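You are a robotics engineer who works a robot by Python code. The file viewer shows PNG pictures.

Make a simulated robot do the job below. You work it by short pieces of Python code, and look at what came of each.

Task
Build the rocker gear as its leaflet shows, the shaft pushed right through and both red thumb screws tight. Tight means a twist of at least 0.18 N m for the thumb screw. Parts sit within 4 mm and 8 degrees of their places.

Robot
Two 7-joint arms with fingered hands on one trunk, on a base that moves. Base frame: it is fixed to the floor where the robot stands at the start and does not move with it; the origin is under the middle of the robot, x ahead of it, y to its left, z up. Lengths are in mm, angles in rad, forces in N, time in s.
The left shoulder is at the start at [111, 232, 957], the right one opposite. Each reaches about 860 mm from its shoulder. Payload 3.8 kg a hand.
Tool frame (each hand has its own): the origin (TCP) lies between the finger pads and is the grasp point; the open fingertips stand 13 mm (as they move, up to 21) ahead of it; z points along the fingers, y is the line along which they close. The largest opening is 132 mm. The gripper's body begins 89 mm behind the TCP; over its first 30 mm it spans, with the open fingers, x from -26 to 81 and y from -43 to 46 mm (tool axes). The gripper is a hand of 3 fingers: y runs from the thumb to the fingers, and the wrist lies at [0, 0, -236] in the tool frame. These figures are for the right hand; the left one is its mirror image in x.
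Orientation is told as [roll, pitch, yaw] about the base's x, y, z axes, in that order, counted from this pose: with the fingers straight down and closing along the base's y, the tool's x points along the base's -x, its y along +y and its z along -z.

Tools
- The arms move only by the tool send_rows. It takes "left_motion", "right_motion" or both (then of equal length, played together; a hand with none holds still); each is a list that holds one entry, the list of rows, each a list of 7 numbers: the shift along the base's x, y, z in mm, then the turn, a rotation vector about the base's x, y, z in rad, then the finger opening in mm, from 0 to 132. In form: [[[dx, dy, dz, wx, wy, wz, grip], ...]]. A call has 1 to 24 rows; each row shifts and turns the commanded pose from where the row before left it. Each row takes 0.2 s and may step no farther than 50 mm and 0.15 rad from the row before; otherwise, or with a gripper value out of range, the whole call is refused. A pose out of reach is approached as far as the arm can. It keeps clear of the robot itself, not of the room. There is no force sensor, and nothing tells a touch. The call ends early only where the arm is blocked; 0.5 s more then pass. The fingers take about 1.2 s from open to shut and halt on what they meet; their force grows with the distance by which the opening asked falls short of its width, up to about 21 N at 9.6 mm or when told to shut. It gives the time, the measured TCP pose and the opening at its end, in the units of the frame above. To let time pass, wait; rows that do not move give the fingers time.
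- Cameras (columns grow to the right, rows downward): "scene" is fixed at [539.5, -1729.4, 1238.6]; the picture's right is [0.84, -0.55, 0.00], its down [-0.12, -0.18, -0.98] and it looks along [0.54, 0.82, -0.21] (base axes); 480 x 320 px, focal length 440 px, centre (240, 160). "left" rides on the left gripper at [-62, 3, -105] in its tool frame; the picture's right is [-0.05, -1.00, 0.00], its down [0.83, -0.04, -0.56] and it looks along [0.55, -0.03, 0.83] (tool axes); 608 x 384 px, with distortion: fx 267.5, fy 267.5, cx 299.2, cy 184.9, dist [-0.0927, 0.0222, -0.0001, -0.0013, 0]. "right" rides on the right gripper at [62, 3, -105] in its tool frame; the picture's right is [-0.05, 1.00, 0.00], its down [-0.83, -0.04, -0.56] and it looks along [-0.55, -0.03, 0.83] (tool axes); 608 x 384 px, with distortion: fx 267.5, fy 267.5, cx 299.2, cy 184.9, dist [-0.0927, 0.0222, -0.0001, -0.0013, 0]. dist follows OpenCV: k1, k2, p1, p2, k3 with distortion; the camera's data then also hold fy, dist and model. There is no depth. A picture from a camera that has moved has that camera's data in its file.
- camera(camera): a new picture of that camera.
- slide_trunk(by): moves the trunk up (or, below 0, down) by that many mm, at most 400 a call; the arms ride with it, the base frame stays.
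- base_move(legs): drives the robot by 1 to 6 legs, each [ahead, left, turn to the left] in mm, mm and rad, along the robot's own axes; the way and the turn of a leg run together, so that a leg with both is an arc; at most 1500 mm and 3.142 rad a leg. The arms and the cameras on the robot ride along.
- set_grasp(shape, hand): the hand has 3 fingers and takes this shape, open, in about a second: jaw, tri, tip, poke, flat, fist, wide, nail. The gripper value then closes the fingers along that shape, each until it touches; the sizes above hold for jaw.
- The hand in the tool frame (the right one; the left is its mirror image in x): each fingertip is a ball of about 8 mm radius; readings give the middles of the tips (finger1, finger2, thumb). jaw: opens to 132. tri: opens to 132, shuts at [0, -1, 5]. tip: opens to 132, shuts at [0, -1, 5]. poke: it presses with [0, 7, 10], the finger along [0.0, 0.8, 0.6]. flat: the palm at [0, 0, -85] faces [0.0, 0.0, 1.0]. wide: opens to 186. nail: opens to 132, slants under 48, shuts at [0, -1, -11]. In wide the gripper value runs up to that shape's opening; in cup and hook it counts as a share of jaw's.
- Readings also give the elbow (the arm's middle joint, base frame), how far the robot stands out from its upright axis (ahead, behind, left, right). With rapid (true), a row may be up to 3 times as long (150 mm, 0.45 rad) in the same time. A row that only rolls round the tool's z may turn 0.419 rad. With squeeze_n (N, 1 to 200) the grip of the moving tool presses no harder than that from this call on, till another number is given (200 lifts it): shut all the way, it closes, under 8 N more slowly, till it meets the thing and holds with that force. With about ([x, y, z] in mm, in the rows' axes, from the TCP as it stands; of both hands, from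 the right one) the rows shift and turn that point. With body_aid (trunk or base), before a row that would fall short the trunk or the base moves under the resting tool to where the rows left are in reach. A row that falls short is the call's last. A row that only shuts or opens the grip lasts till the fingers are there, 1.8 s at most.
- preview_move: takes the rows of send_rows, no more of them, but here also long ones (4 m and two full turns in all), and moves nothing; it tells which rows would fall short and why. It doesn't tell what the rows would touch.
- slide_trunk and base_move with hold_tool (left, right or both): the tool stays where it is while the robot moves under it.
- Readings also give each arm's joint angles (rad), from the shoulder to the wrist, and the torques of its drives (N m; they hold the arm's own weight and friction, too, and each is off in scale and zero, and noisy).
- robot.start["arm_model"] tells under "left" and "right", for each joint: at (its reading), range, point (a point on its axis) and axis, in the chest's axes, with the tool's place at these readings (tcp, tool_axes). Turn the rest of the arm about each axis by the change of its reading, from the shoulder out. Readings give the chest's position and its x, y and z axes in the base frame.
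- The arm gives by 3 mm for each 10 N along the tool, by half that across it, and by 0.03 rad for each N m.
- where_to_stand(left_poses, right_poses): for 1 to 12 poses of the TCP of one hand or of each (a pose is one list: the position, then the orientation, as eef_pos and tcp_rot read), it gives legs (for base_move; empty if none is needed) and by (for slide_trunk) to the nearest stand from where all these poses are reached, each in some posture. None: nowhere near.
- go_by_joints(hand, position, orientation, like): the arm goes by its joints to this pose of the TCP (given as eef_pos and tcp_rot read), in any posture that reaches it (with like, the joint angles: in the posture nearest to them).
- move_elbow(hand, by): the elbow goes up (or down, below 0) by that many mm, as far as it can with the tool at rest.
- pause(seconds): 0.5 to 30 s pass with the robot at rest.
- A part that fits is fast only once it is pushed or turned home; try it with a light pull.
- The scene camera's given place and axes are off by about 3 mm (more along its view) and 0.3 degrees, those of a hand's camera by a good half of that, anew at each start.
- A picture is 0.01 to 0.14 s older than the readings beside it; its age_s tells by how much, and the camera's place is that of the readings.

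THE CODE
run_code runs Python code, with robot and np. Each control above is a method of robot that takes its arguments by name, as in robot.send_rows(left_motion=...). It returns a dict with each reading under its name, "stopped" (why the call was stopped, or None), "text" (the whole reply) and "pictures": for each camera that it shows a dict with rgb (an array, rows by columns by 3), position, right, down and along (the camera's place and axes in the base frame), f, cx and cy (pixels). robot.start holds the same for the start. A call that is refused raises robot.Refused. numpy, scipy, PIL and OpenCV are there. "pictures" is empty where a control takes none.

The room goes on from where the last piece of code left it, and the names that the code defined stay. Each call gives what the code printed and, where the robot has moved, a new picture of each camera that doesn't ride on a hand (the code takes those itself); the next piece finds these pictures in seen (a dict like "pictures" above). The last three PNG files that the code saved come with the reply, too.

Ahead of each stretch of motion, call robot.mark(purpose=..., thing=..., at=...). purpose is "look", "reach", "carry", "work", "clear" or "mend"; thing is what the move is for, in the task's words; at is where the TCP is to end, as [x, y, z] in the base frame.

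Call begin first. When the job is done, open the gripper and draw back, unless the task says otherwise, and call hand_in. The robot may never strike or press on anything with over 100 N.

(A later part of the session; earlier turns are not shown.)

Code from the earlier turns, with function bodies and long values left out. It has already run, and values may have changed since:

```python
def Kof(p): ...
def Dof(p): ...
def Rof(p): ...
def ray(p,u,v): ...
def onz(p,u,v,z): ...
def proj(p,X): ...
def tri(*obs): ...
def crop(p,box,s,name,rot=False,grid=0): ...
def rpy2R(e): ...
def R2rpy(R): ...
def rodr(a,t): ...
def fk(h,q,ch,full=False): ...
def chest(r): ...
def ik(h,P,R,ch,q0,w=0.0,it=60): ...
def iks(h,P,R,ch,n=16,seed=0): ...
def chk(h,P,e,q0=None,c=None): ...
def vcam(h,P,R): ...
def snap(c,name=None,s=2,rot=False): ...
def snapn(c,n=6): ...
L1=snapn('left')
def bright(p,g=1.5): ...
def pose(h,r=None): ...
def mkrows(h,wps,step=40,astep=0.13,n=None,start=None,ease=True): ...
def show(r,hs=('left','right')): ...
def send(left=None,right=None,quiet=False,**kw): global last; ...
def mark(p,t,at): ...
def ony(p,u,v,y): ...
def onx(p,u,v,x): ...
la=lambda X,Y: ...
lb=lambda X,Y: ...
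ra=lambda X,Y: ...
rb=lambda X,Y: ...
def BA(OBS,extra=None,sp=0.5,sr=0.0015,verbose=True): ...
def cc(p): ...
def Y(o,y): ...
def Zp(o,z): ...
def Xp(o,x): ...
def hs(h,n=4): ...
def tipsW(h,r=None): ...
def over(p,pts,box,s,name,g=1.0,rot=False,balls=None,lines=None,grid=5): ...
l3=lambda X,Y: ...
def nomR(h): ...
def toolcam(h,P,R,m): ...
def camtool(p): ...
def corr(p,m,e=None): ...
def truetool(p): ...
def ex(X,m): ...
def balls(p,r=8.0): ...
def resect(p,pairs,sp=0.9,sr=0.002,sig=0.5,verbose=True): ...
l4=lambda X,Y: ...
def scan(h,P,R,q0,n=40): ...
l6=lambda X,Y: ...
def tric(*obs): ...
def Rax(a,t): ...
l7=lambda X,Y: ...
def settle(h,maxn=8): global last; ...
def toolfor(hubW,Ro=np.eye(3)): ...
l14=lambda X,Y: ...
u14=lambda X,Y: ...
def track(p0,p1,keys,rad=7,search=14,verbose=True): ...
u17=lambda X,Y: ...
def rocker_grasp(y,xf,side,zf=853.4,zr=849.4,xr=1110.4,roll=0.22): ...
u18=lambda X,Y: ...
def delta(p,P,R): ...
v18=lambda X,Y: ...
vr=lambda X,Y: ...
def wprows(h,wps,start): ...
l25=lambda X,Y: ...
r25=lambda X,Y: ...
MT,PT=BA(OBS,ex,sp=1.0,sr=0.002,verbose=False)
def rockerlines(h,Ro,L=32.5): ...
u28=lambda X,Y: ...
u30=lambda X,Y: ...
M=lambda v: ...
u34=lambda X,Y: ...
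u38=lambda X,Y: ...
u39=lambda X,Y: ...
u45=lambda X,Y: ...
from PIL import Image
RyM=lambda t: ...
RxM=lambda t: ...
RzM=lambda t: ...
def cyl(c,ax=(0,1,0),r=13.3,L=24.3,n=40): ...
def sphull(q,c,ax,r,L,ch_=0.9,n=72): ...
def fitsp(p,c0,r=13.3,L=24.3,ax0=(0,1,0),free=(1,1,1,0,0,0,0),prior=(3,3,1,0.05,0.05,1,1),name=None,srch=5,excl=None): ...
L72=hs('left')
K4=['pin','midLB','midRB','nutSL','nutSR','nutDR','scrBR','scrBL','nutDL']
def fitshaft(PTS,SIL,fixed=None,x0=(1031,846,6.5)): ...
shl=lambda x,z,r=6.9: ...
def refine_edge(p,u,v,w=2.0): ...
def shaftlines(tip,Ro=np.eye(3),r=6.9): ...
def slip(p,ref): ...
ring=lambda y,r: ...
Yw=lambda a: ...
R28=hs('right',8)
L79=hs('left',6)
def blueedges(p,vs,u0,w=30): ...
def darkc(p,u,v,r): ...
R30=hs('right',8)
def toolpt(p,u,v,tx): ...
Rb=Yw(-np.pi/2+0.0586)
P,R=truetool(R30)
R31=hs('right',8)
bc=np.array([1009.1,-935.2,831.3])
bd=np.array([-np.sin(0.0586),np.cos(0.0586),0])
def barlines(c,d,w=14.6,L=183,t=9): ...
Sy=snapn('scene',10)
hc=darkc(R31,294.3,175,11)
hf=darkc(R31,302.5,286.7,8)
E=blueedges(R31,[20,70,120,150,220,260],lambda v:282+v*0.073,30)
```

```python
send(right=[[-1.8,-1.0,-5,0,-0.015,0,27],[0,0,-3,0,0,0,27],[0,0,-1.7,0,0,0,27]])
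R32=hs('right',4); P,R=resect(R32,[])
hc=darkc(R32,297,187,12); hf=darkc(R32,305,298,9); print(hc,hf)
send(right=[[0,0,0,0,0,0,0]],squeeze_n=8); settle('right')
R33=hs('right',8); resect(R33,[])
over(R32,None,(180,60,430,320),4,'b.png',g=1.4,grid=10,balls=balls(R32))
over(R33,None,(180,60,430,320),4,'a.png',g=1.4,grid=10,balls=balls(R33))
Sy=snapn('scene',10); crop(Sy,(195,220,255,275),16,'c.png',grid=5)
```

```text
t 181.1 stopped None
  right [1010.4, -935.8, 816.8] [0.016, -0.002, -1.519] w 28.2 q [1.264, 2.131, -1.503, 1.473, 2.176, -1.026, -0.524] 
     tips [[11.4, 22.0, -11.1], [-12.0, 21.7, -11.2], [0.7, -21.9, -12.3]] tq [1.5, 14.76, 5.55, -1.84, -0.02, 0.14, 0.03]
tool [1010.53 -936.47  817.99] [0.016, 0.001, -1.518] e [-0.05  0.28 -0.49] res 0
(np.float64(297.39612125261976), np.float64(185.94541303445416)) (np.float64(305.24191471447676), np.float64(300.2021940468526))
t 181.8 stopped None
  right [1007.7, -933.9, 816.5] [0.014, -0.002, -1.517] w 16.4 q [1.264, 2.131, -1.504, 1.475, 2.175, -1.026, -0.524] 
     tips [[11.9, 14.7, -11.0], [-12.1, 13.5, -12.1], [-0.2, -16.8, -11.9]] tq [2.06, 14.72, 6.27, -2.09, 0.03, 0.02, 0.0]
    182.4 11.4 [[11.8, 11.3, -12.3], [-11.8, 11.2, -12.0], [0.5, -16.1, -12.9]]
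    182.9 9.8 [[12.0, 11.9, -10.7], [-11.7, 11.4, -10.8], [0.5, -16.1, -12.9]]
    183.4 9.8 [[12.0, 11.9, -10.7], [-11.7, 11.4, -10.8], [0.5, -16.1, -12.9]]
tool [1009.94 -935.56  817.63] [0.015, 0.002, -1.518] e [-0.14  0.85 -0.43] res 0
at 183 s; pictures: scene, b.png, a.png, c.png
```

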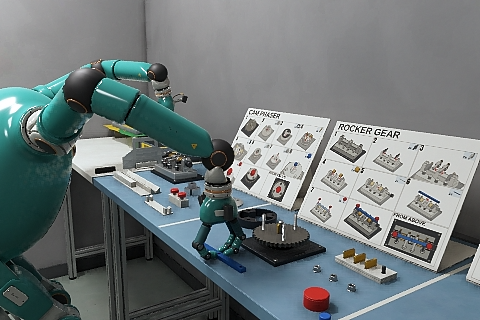

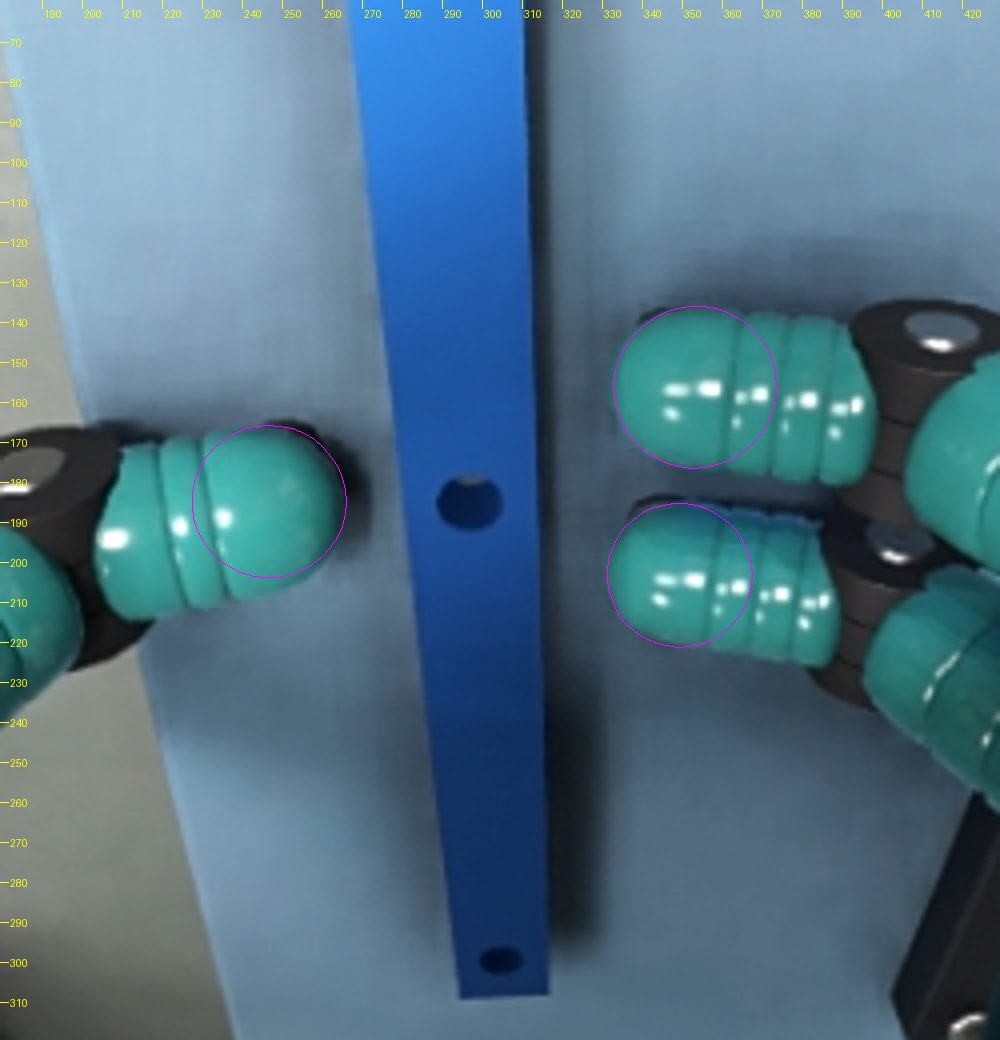

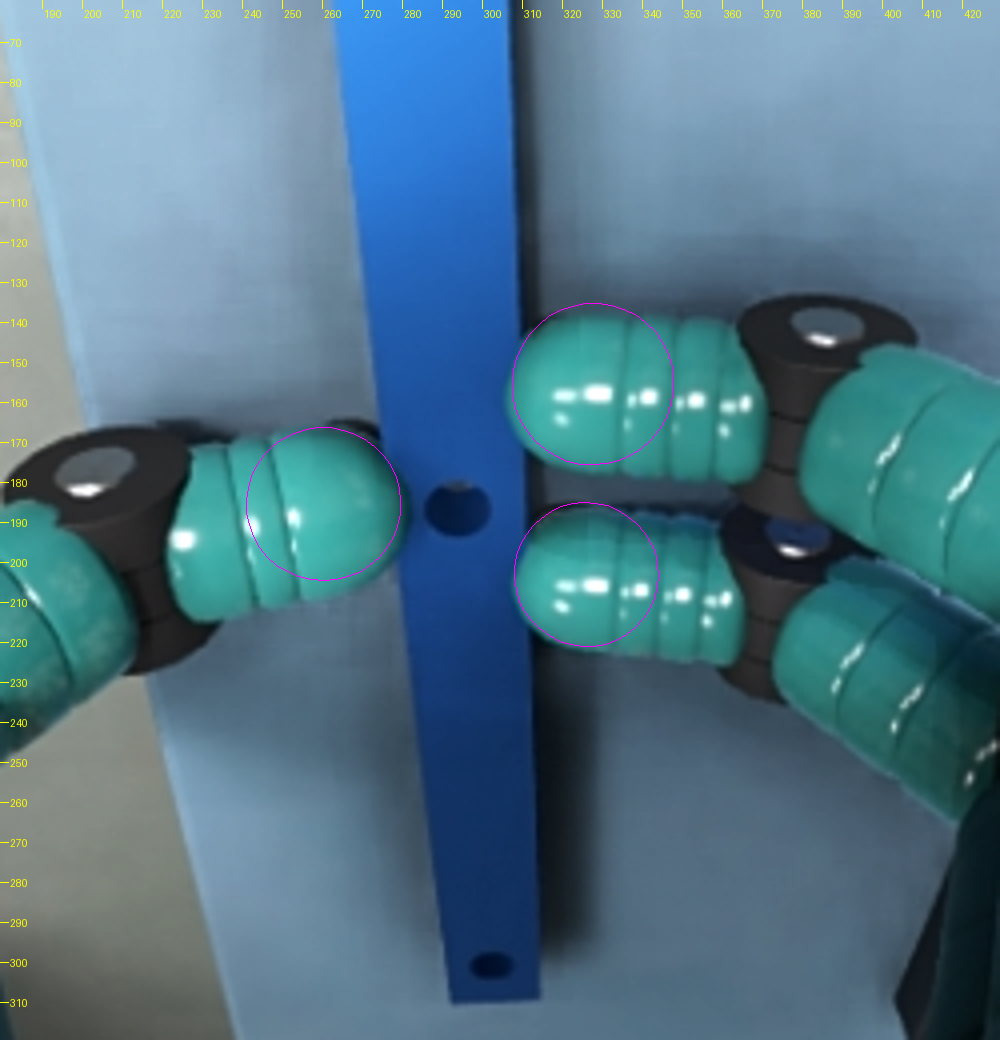

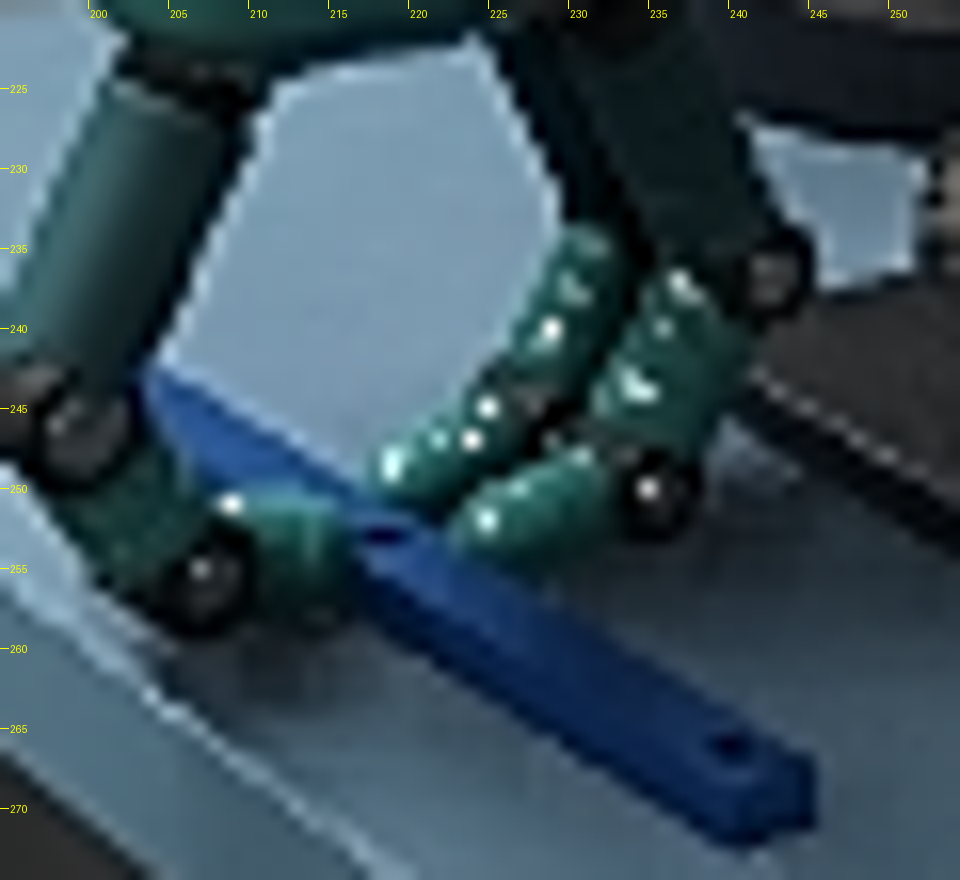

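```python
hc=darkc(R33,294,187,12); hf=darkc(R33,302.5,301,9); P0,R0t=truetool(R33)
b0,b1=Zp((R33,*hc),831.0),Zp((R33,*hf),831.0); print(b0,b1,np.linalg.norm(b0-b1))
mark('carry','blue bar',[1251,-205,915])
send(right=[[0,0,5,0,0,0,0],[0,0,8,0,0,0,0],[0,0,8,0,0,0,0]])
R34=hs('right',8); resect(R34,[])
print(darkc(R34,294,187,12),hc,darkc(R34,302.5,301,9),hf)
over(R34,None,(180,60,430,320),4,'a.png',g=1.4,grid=10,balls=balls(R34))
Sy=snapn('scene',10); crop(Sy,(185,215,255,275),14,'c.png',grid=5)
```

```text
[1006.95 -936.26  831.  ] [ 1011.97 -1018.57   831.  ] 82.46651084039533
t 184.4 stopped None
  right [1008.9, -936.5, 835.9] [0.014, 0.0, -1.517] w 9.5 q [1.351, 2.15, -1.536, 1.471, 2.14, -1.086, -0.513] 
     tips [[12.0, 11.9, -10.7], [-11.7, 11.4, -10.8], [-0.3, -15.8, -11.3]] tq [2.07, 15.89, 7.75, -2.24, 0.07, -0.12, -0.03]
tool [1008.05 -938.26  837.45] [0.015, 0.003, -1.516] e [ 0.35  0.73 -0.64] res 0
(np.float64(293.099012374145), np.float64(186.95834294058875)) (np.float64(292.9424122919823), np.float64(187.47058459310912)) (np.float64(303.085137535404), np.float64(300.75063607124)) (np.float64(302.90021872473966), np.float64(301.48773239503595))
at 184 s; pictures: scene, a.png, c.png
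```

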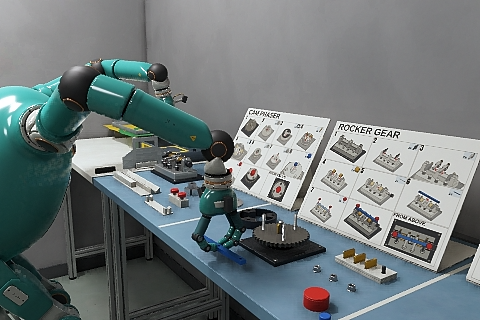

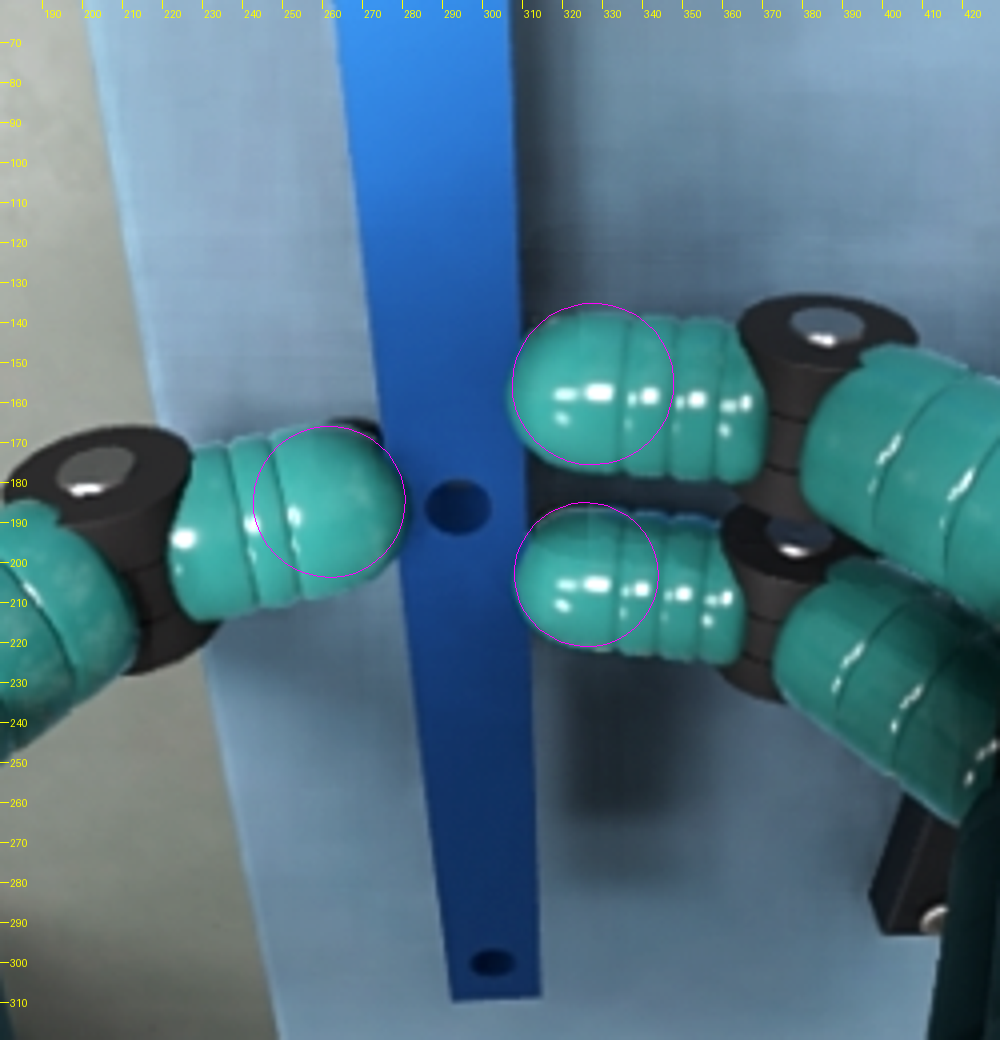

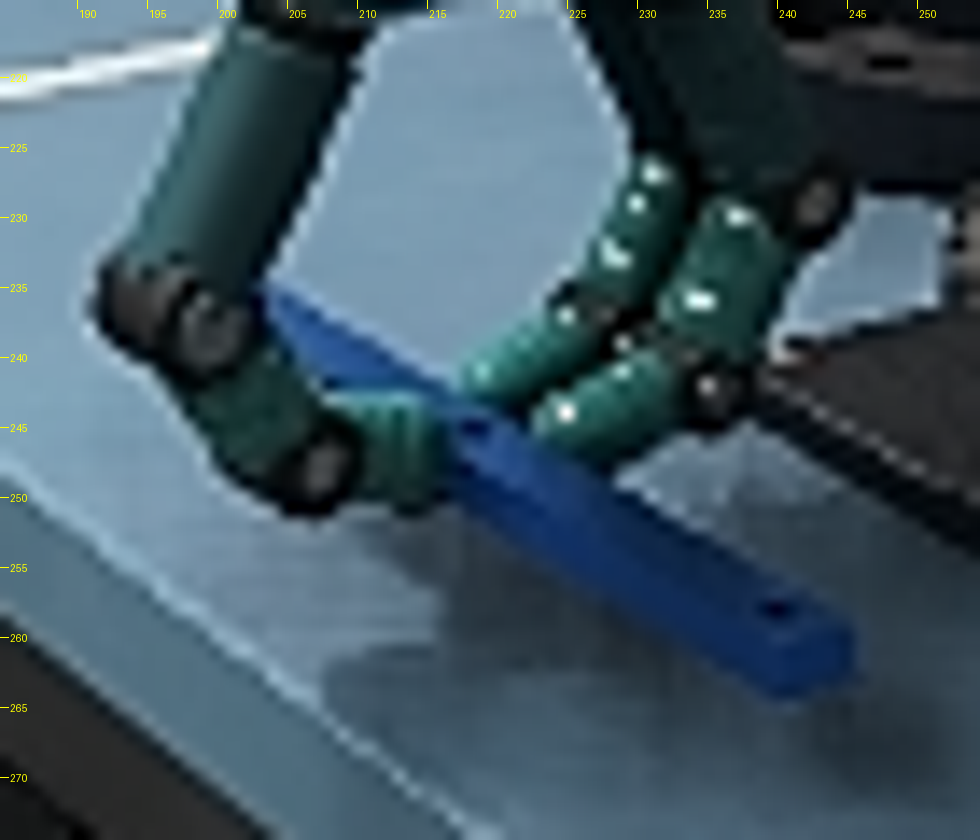

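```python
Image.fromarray(L79['rgb']).resize((1216,768),Image.LANCZOS).save('a.png')
crop(Sy,(85,105,235,195),8,'b.png',grid=10)
Image.fromarray(L1['rgb']).resize((1216,768),Image.LANCZOS).save('c.png')
```

```text
at 184 s; pictures: a.png, b.png, c.png
```

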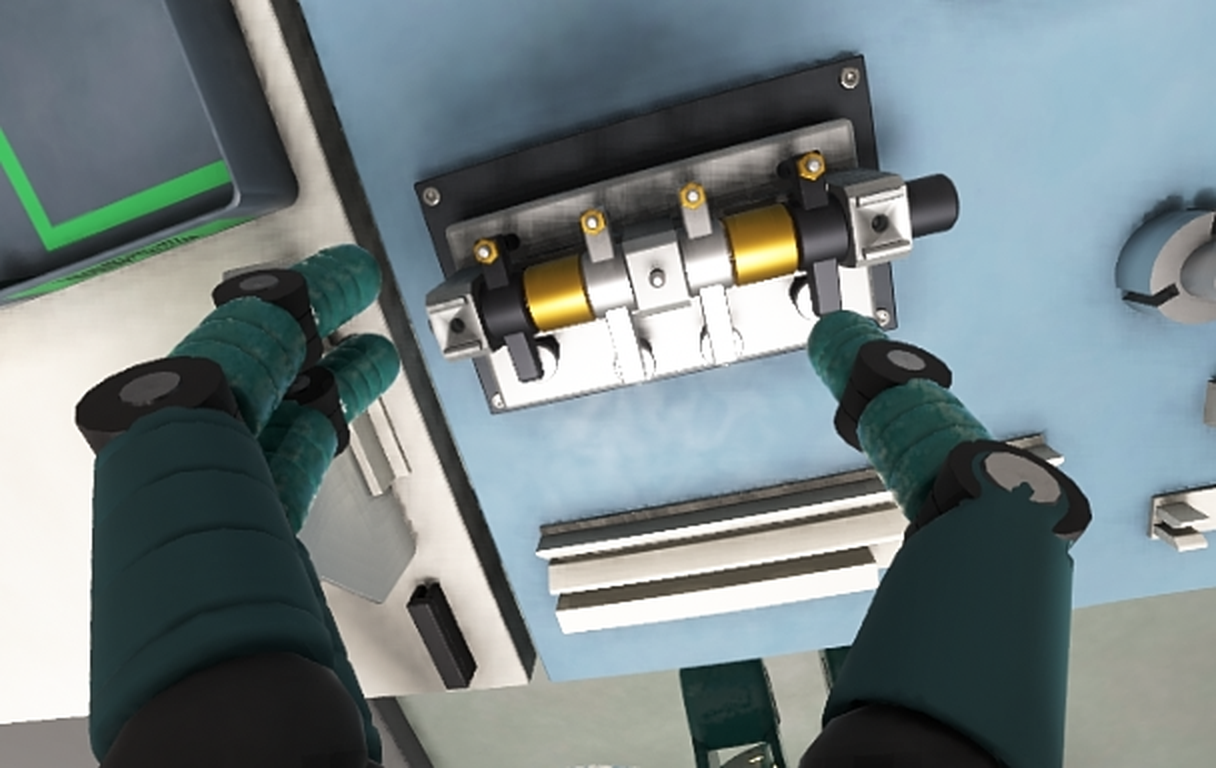

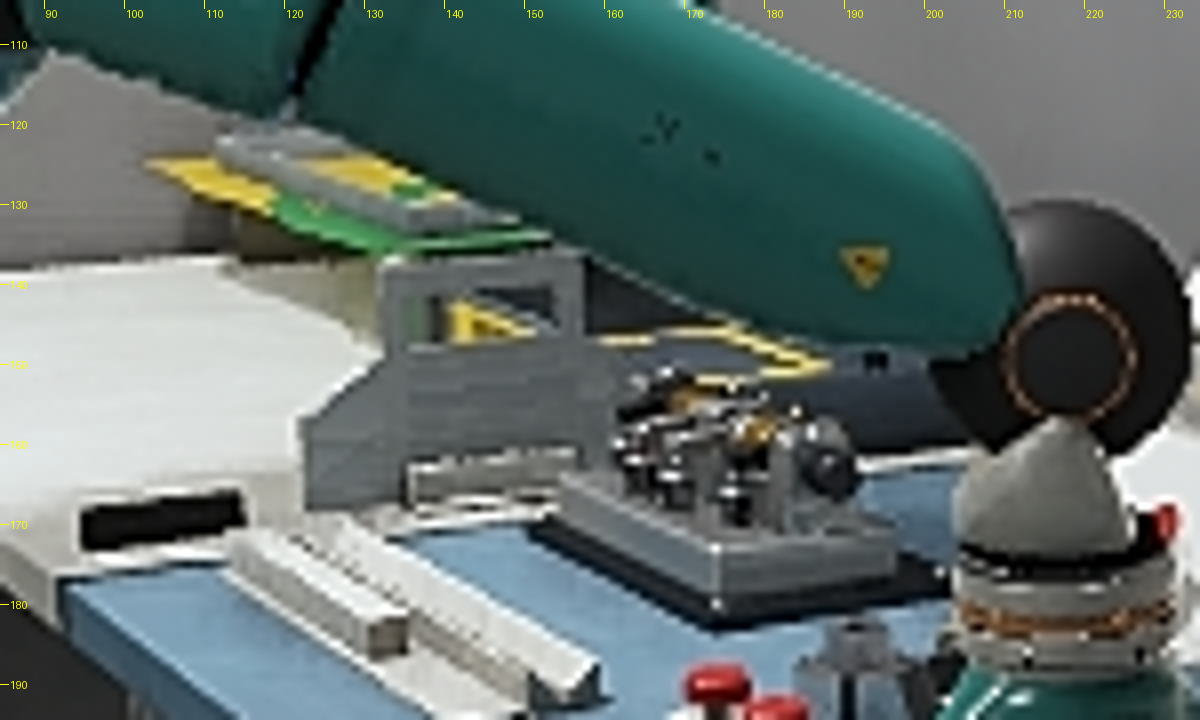

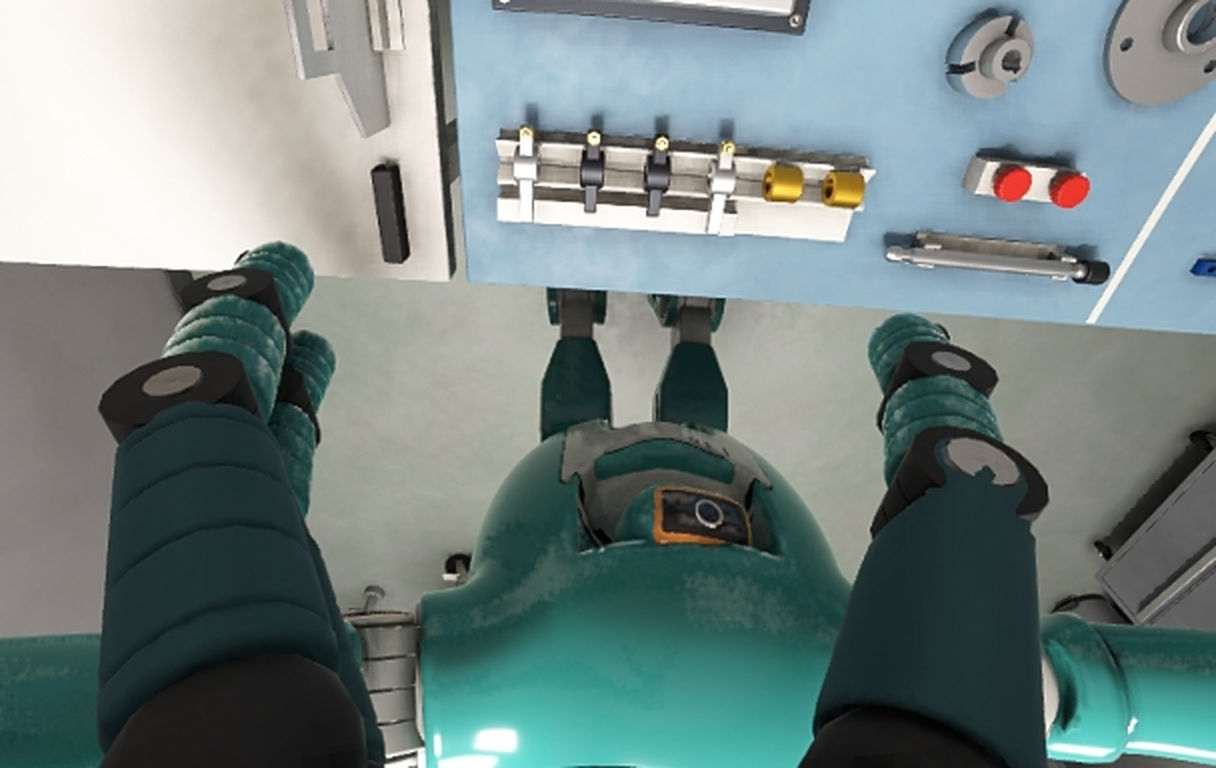

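```python
print('grey plate top',ony(Sy,145,136,10) if 'ony' in globals() else '')
HT=R0t.T@(b0+[0,0,-0.3]-P0); Rbar0=RzM(0.061); RT=R0t.T@Rbar0; print('HT',HT)
Pg,Rg=toolfor([1250.7,-205,903.6+9+15]); print(Pg,R2rpy(Rg))
P,R=truetool(R34)
rr=mkrows('right',[((1012,-915,880),None,0,25),((1085,-680,935),Rg,0),((1205,-340,940),Rg,0),((1245,-225,934),Rg,0,30),(Pg+[0,0,8],Rg,0,16),(Pg,Rg,0,10)],start=(P,R),step=46)
Pl,Rl=truetool(L79); Plt=np.array([1250,85,1035.])
rl=mkrows('left',[((1250,-100,1025),None,90),(Plt,None,80)],start=(Pl,Rl),step=30)
print(len(rr),len(rl)); rl=rl+[[0]*6+[80]]*(len(rr)-len(rl))
pv=robot.preview_move(left_motion=[rl[:24]],right_motion=[rr[:24]]); print(pv['text'][:600])
q=dict(L79); q['position']=np.array(L79['position'])+Plt-Pl; print(proj(q,np.array([[1251,-123,913],[1251,-205,913],[1251,-287,913]])))
```

```text
grey plate top [1205.94   10.    948.75]
HT [ -0.52  -2.84 -13.11]
[1253.73 -204.49  914.53] [ 0.01  0.   -1.58]
23 11
every row is in reach
left fingertips at the last pose, as now bent (base frame): [[1279.0, 138.0, 1037.0], [1257.0, 145.0, 1031.0], [1232.0, 31.0, 1022.0]]
right fingertips at the last pose, as now bent (base frame): [[1265.0, -190.0, 925.0], [1265.0, -214.0, 925.0], [1238.0, -201.0, 925.0]]
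[[558.2   74.61]
 [680.19  43.91]
 [938.64 -31.24]]
at 184 s; pictures: scene
```

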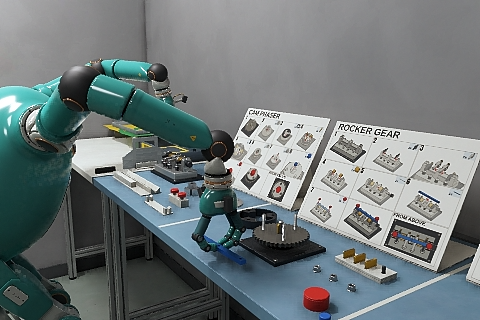

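```python
Plt=np.array([1255,60,1020.]); Rlt=RxM(-0.5)@Rl
q=dict(L79); Rd=RxM(-0.5); q['position']=Plt+Rd@(np.array(L79['position'])-Pl)
for k in ('right','down','along'): q[k]=Rd@np.array(L79[k])
print(proj(q,np.array([[1251,-123,913],[1251,-205,913],[1251,-287,913]])))
rl=mkrows('left',[((1252,-90,1022),RxM(-0.2)@Rl,98),(Plt,Rlt,98)],start=(Pl,Rl),step=28); rl=rl+[[0]*6+[98]]*(len(rr)-len(rl))
pv=robot.preview_move(left_motion=[rl],right_motion=[rr]); print(pv['text'][:600]); assert 'every row' in pv['text']
mark('carry','blue bar',Pg.round().tolist())
send(left=rl,right=rr)
R35=hs('right',8); P,R=resect(R35,[]); c=P+R@HT; print('bar centre',c,'dir',R@RT@[0,1,0])
print(darkc(R35,294,187,12),darkc(R35,302.5,301,9))
K5=['nutSL','nutSR','nutDR','nutDL','scrFR','scrBR','pin','rB','rF','v1','v2','v3','v4']
over(R35,[PT[k] for k in K5],(170,0,440,340),3.4,'a.png',g=1.3,grid=10,lines=barlines(np.array([1250.9,-205,912.6]),np.array([0,1.,0])))
L80=hs('left',8); resect(L80,[])
over(L80,[PT[k] for k in K5+['holeL','scrBL']],(320,40,520,200),6,'b.png',grid=10)
```

```text
[[416.88 105.43]
 [467.1   89.95]
 [507.49  77.58]]
every row is in reach
left fingertips at the last pose, as now bent (base frame): [[1284.0, 108.0, 997.0], [1262.0, 111.0, 989.0], [1237.0, 7.0, 1035.0]]
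right fingertips at the last pose, as now bent (base frame): [[1265.0, -190.0, 925.0], [1265.0, -214.0, 925.0], [1238.0, -201.0, 925.0]]
t 189.5 stopped None
  left [1254.5, 62.4, 1016.4] [-0.391, -0.386, -0.176] w 98.2 q [2.059, 1.63, -1.37, 1.574, -0.997, 1.258, -1.442] 
     tips [[-12.9, 57.2, 4.9], [11.9, 56.7, 5.3], [0.6, -58.6, 4.2]] tq [13.79, 3.14, 5.49, -0.83, 0.16, -0.44, 0.13]
  right [1255.8, -200.4, 914.2] [0.021, -0.002, -1.576] w 9.2 q [2.068, 0.433, -1.159, 1.089, 1.529, -1.717, 1.121] 
     tips [[12.0, 11.9, -10.7], [-11.7, 11.4, -10.8], [-0.3, -15.8, -11.3]] tq [17.62, 5.89, 8.18, 0.15, -0.12, 0.1, -0.03]
tool [1256.1  -200.79  915.  ] [0.02, 0.0, -1.575] e [-0.13  0.16 -0.33] res 0
bar centre [1253.01 -201.3   928.05] dir [-0.  1. -0.]
(np.float64(293.12157477079535), np.float64(187.52328000205455)) (np.float64(303.5457729755402), np.float64(300.5490976015198))
tool [1255.28   61.61 1016.12] [-0.391, -0.385, -0.175] e [-0.32  0.33  0.12] res 0
at 189 s; pictures: scene, a.png, b.png
```

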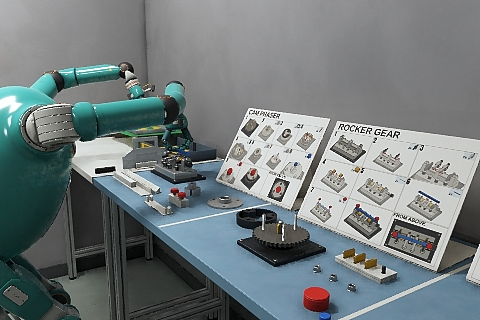

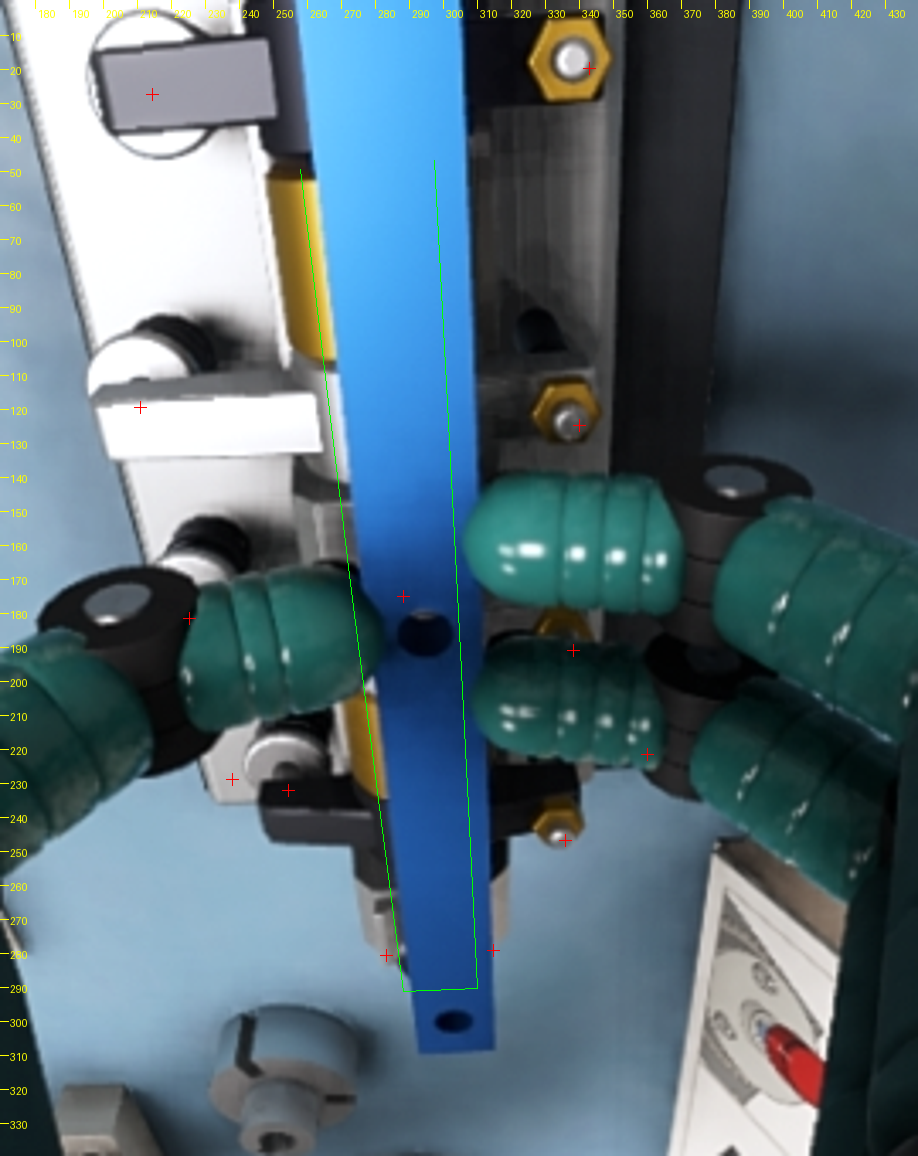

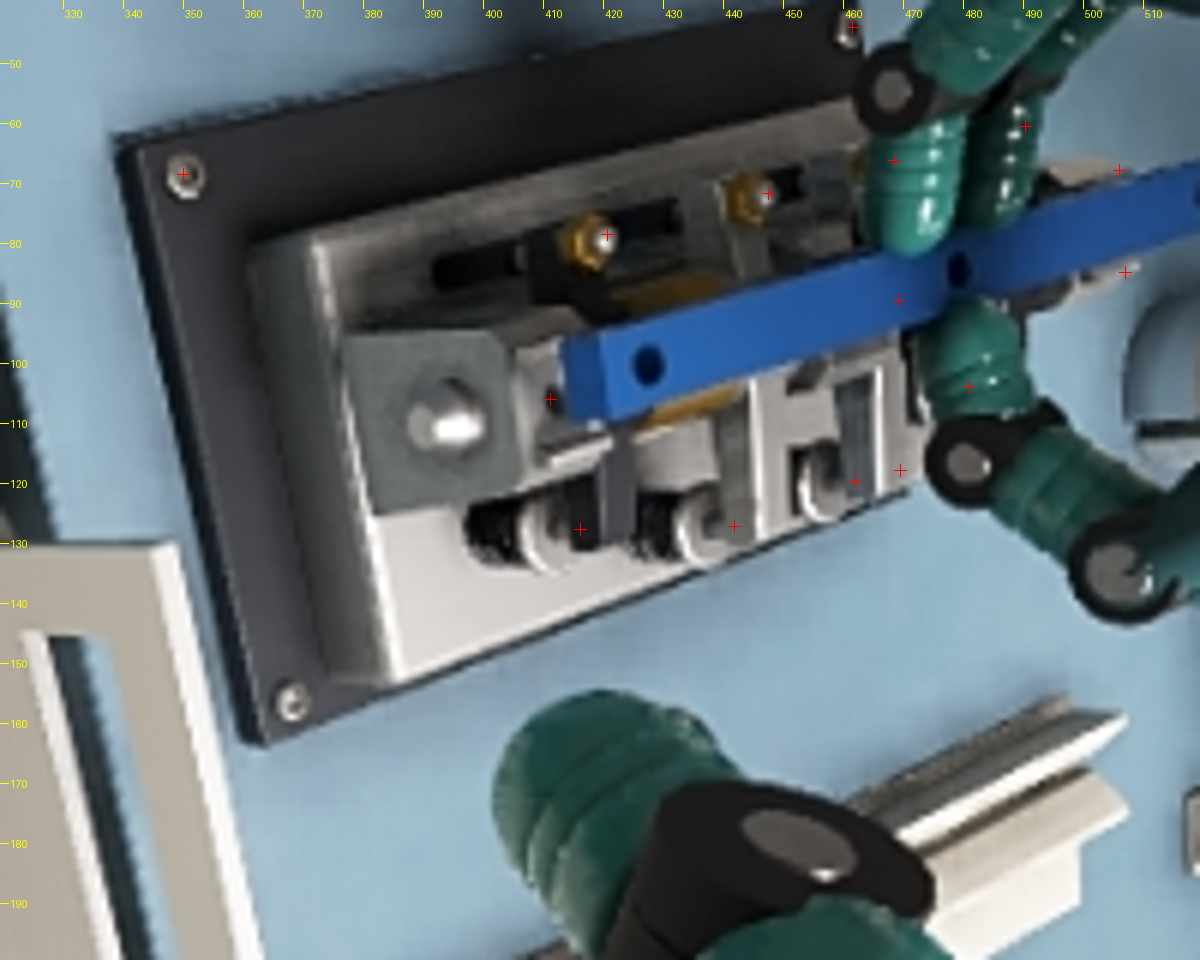

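```python
resect(L79,[(PT['scrBL'],(215.4,98.0)),(PT['scrBR'],(424.9,39.0))]+track(L72,L79,['pin','midLB','midRB']))
over(L79,[PT[k] for k in K4+['holeL','holeR']],(200,60,480,200),4.3,'b.png',grid=10)
prs=[(PT['nutDL'],(338.2,17.9)),(PT['nutSL'],(337.4,124.4)),(PT['nutDR'],(334.1,246.5))]
P,R=resect(R35,prs); print(np.round(proj(cc(R35),np.array([a for a,b in prs]))-[b for a,b in prs],1))
c=P+R@HT; print('bar centre by hand',c)
h0=(295.0,186.8); h1=(303.5,300.3)
print('holes',Zp((R35,*h0),c[2]),Zp((R35,*h1),c[2]))
prs=[(PT['scrBL'],(351,69.7)),(PT['nutDL'],(420.5,80.2)),(PT['nutSL'],(447.5,72.7))]
resect(L80,prs); print('scrFL',Zp((L80,368.8,157.2),834.5))
print('tri centre',tric((L80,479.7,84.8),(R35,*h0)),'left hole',Zp((L80,428.2,100.8),c[2]),'centre',Zp((L80,479.7,84.8),c[2]))
over(R35,[PT[k] for k in K5],(260,160,360,320),6.5,'a.png',g=1.5,grid=10)
```

```text
tracked [('pin', [2.7, 1.6]), ('midLB', [2.4, 1.2]), ('midRB', [2.8, 1.4])]
tool [1251.75 -190.61  985.72] [0.116, -0.257, -0.336] e [ 1.17  1.28 -0.63] res 0.38372454865915984
tool [1257.79 -201.49  914.92] [0.02, 0.0, -1.577] e [ 1.56 -0.54 -0.41] res 0.7641444789958314
[[ 0.8  0.4]
 [-0.5 -0.5]
 [-0.1  0.2]]
bar centre by hand [1254.69 -201.99  927.97]
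holes [1255.55 -201.92  927.97] [1255.29 -283.9   927.97]
tool [1255.73   61.54 1016.53] [-0.391, -0.386, -0.174] e [0.14 0.26 0.54] res 0.5488205941123852
scrFL [1193.94 -101.23  834.5 ]
tri centre (array([1255.77, -201.84,  928.13]), [0.2, 0.2]) left hole [1255.91 -119.89  927.97] centre [1255.96 -202.12  927.97]
at 189 s; pictures: b.png, a.png
```

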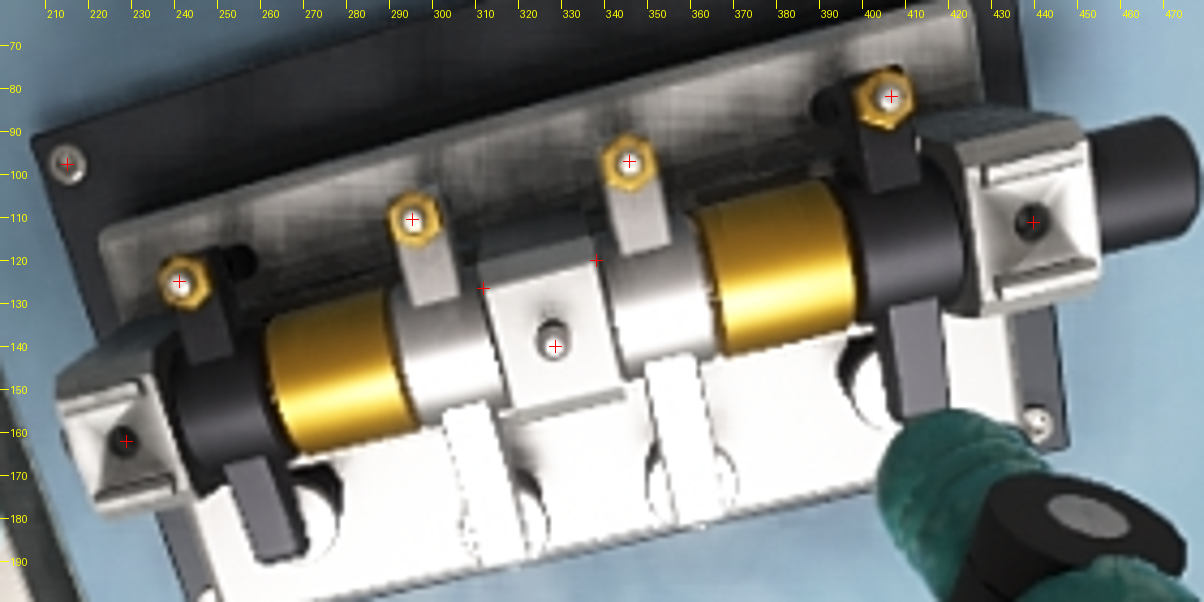

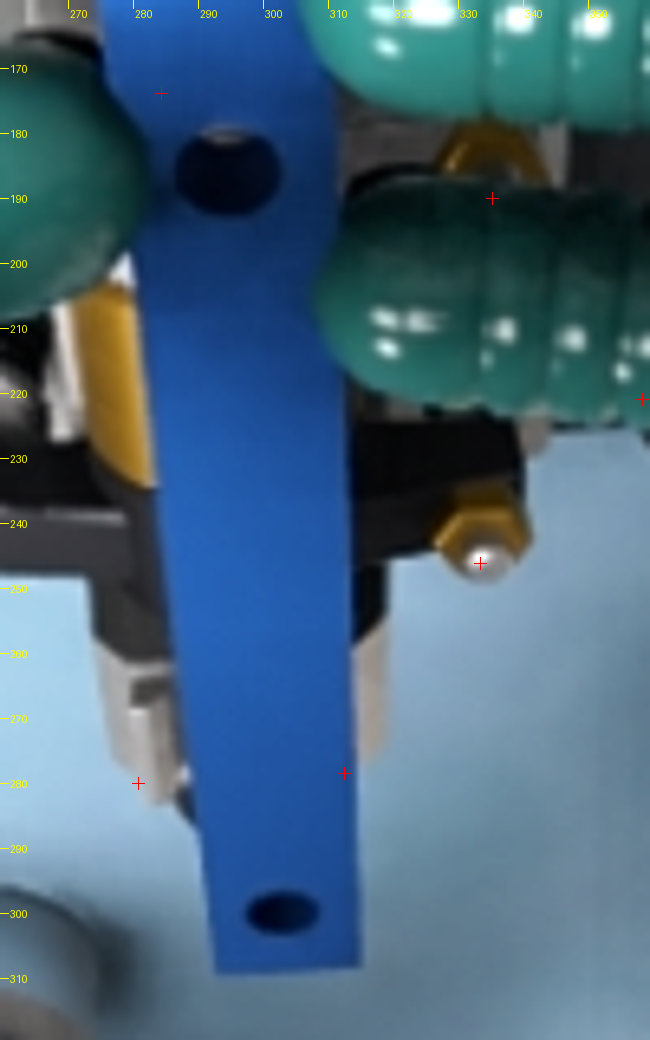

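```python
send(right=[[-3.5,-2.2,-1,0,0,0.004,0],[-1.5,-0.9,-2,0,0,0,0]])
R36=hs('right',8); resect(R36,[]); P,R=resect(R36,track(R35,R36,['nutDL','nutSL','nutDR'])); c=P+R@HT; print('by hand',c)
print('holes',Zp((R36,*h0),c[2]),Zp((R36,*h1),c[2]))
L81=hs('left',8); L81['e']=L80['e']; resect(L81,track(L80,L81,['scrBL','nutDL','nutSL']))
hl=proj(cc(L81),np.array([[1250.8,-123,c[2]],[1250.8,-205,c[2]]])); a=darkc(L81,*hl[0],4.5); b=darkc(L81,*hl[1],4); print(hl,a,b,Zp((L81,*a),c[2]),Zp((L81,*b),c[2]))
over(L81,[[1250.8,-123,c[2]],[1250.8,-205,c[2]]],(380,55,520,145),8,'b.png',grid=10)
over(R36,[PT[k] for k in K5],(220,0,380,320),3.4,'a.png',g=1.4,grid=10)
```

```text
t 190.3 stopped None
  right [1248.8, -204.8, 910.8] [0.021, -0.002, -1.576] w 9.2 q [2.054, 0.456, -1.155, 1.147, 1.529, -1.717, 1.15] 
     tips [[12.0, 11.9, -10.7], [-11.7, 11.4, -10.8], [-0.3, -15.8, -11.3]] tq [17.54, 6.72, 8.63, 0.51, -0.05, 0.06, -0.01]
tool [1248.91 -204.44  911.88] [0.019, -0.001, -1.574] e [-0.05 -0.15 -0.44] res 0
tracked [('nutSL', [-5.0, -0.3]), ('nutDR', [-3.5, -0.4])]
tool [1250.96 -204.52  912.29] [0.02, -0.001, -1.574] e [ 2.   -0.23 -0.03] res 0.3155303612799685
by hand [1247.86 -205.02  925.34]
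holes [1248.72 -204.94  925.34] [1248.68 -287.08  925.34]
tracked [('scrBL', [-0.1, 0.1]), ('nutDL', [0.1, 0.1]), ('nutSL', [0.2, -0.0])]
tool [1255.64   61.57 1016.18] [-0.392, -0.386, -0.174] e [0.15 0.12 0.27] res 0.13249152858713842
[[429.26 105.28]
 [479.77  89.13]] (np.float64(429.41827228456475), np.float64(106.85739995765401)) (np.float64(479.85723838181207), np.float64(90.4956536275493)) [1249.21 -122.92  925.34] [1249.28 -204.95  925.34]
at 190 s; pictures: scene, b.png, a.png
```

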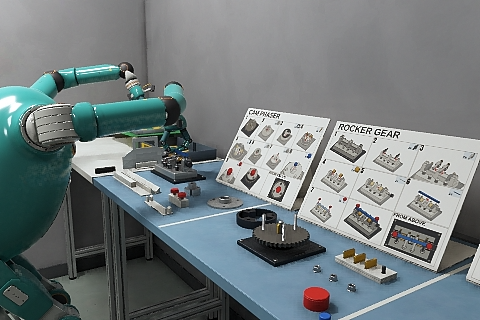

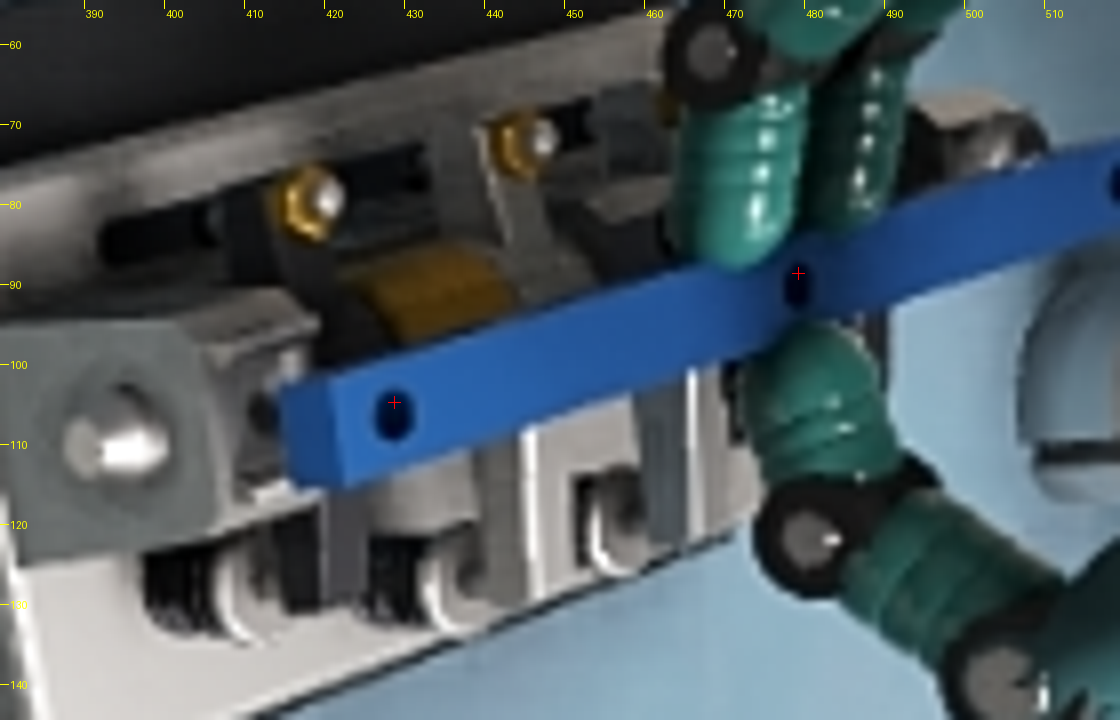

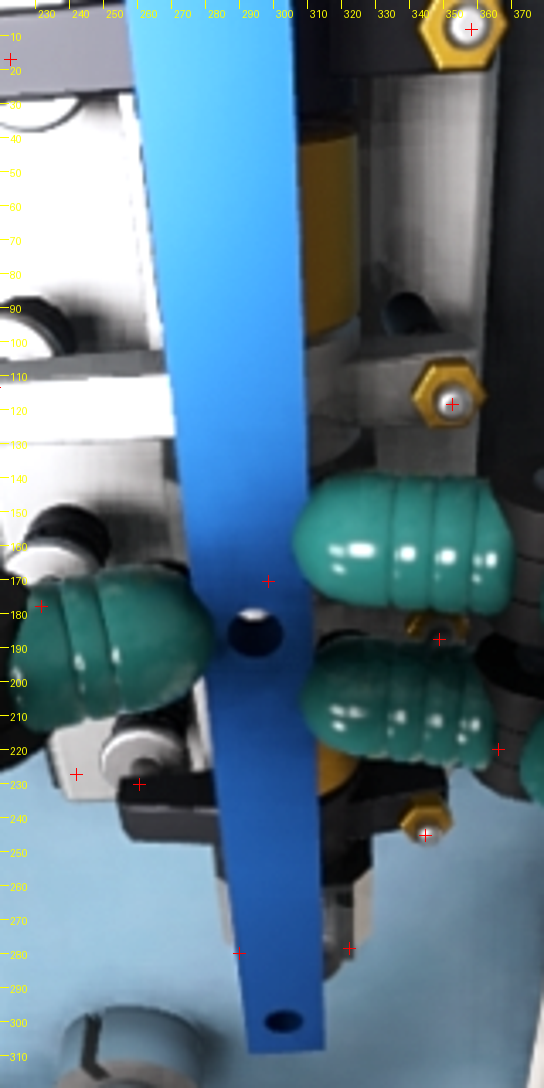

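```python
def barcheck():
    global R36,L81
    Rn=hs('right',6); resect(Rn,[],verbose=False); P,R=resect(Rn,track(R36,Rn,['nutDL','nutSL','nutDR'],verbose=False)); c=P+R@HT; R36=Rn
    a0=darkc(Rn,295,187,11); a1=darkc(Rn,303.5,300.5,8); print('in-hand px',np.round(a0,1),np.round(a1,1),'holes',Zp((Rn,*h0),c[2]),Zp((Rn,*h1),c[2]))
    Ln=hs('left',6); Ln['e']=L80['e']; resect(Ln,track(L80,Ln,['scrBL','nutDL','nutSL'],verbose=False),verbose=False); L81=Ln
    hl=proj(cc(Ln),np.array([[1250.3,-123,c[2]],[1250.3,-205,c[2]]])); a=darkc(Ln,*hl[0],4.8); b=darkc(Ln,*hl[1],4); print('left cam',Zp((Ln,*a),c[2]),Zp((Ln,*b),c[2]),'z by y',Y((Ln,*a),-122.9),Y((Ln,*b),-205))
    over(Ln,[[1250.8,-123,c[2]],[1250.8,-205,c[2]]],(380,55,520,145),8,'b.png',grid=10)
    over(Rn,[PT[k] for k in K5],(220,0,380,320),3.4,'a.png',g=1.4,grid=10)
send(right=[[1.2,0,-2.8,0,0,0,0]]); barcheck()
```

```text
t 190.7 stopped None
  right [1251.2, -204.9, 908.1] [0.021, -0.002, -1.578] w 9.2 q [2.051, 0.452, -1.157, 1.138, 1.525, -1.712, 1.145] 
     tips [[12.0, 11.9, -10.7], [-11.7, 11.4, -10.8], [-0.3, -15.8, -11.3]] tq [17.8, 5.5, 8.36, 0.11, -0.03, 0.06, -0.04]
tool [1252.54 -204.57  909.08] [0.02, 0.001, -1.575] e [ 1.84  0.42 -0.01] res 0.22397298299461
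in-hand px [294.2 187.4] [303.6 300.6] holes [1250.31 -205.01  922.13] [1250.19 -286.91  922.13]
left cam [1250.96 -122.63  922.13] [1250.47 -204.8   922.13] z by y [1250.92 -122.9   921.88] [1250.44 -205.    921.99]
at 191 s; pictures: scene, b.png, a.png
```

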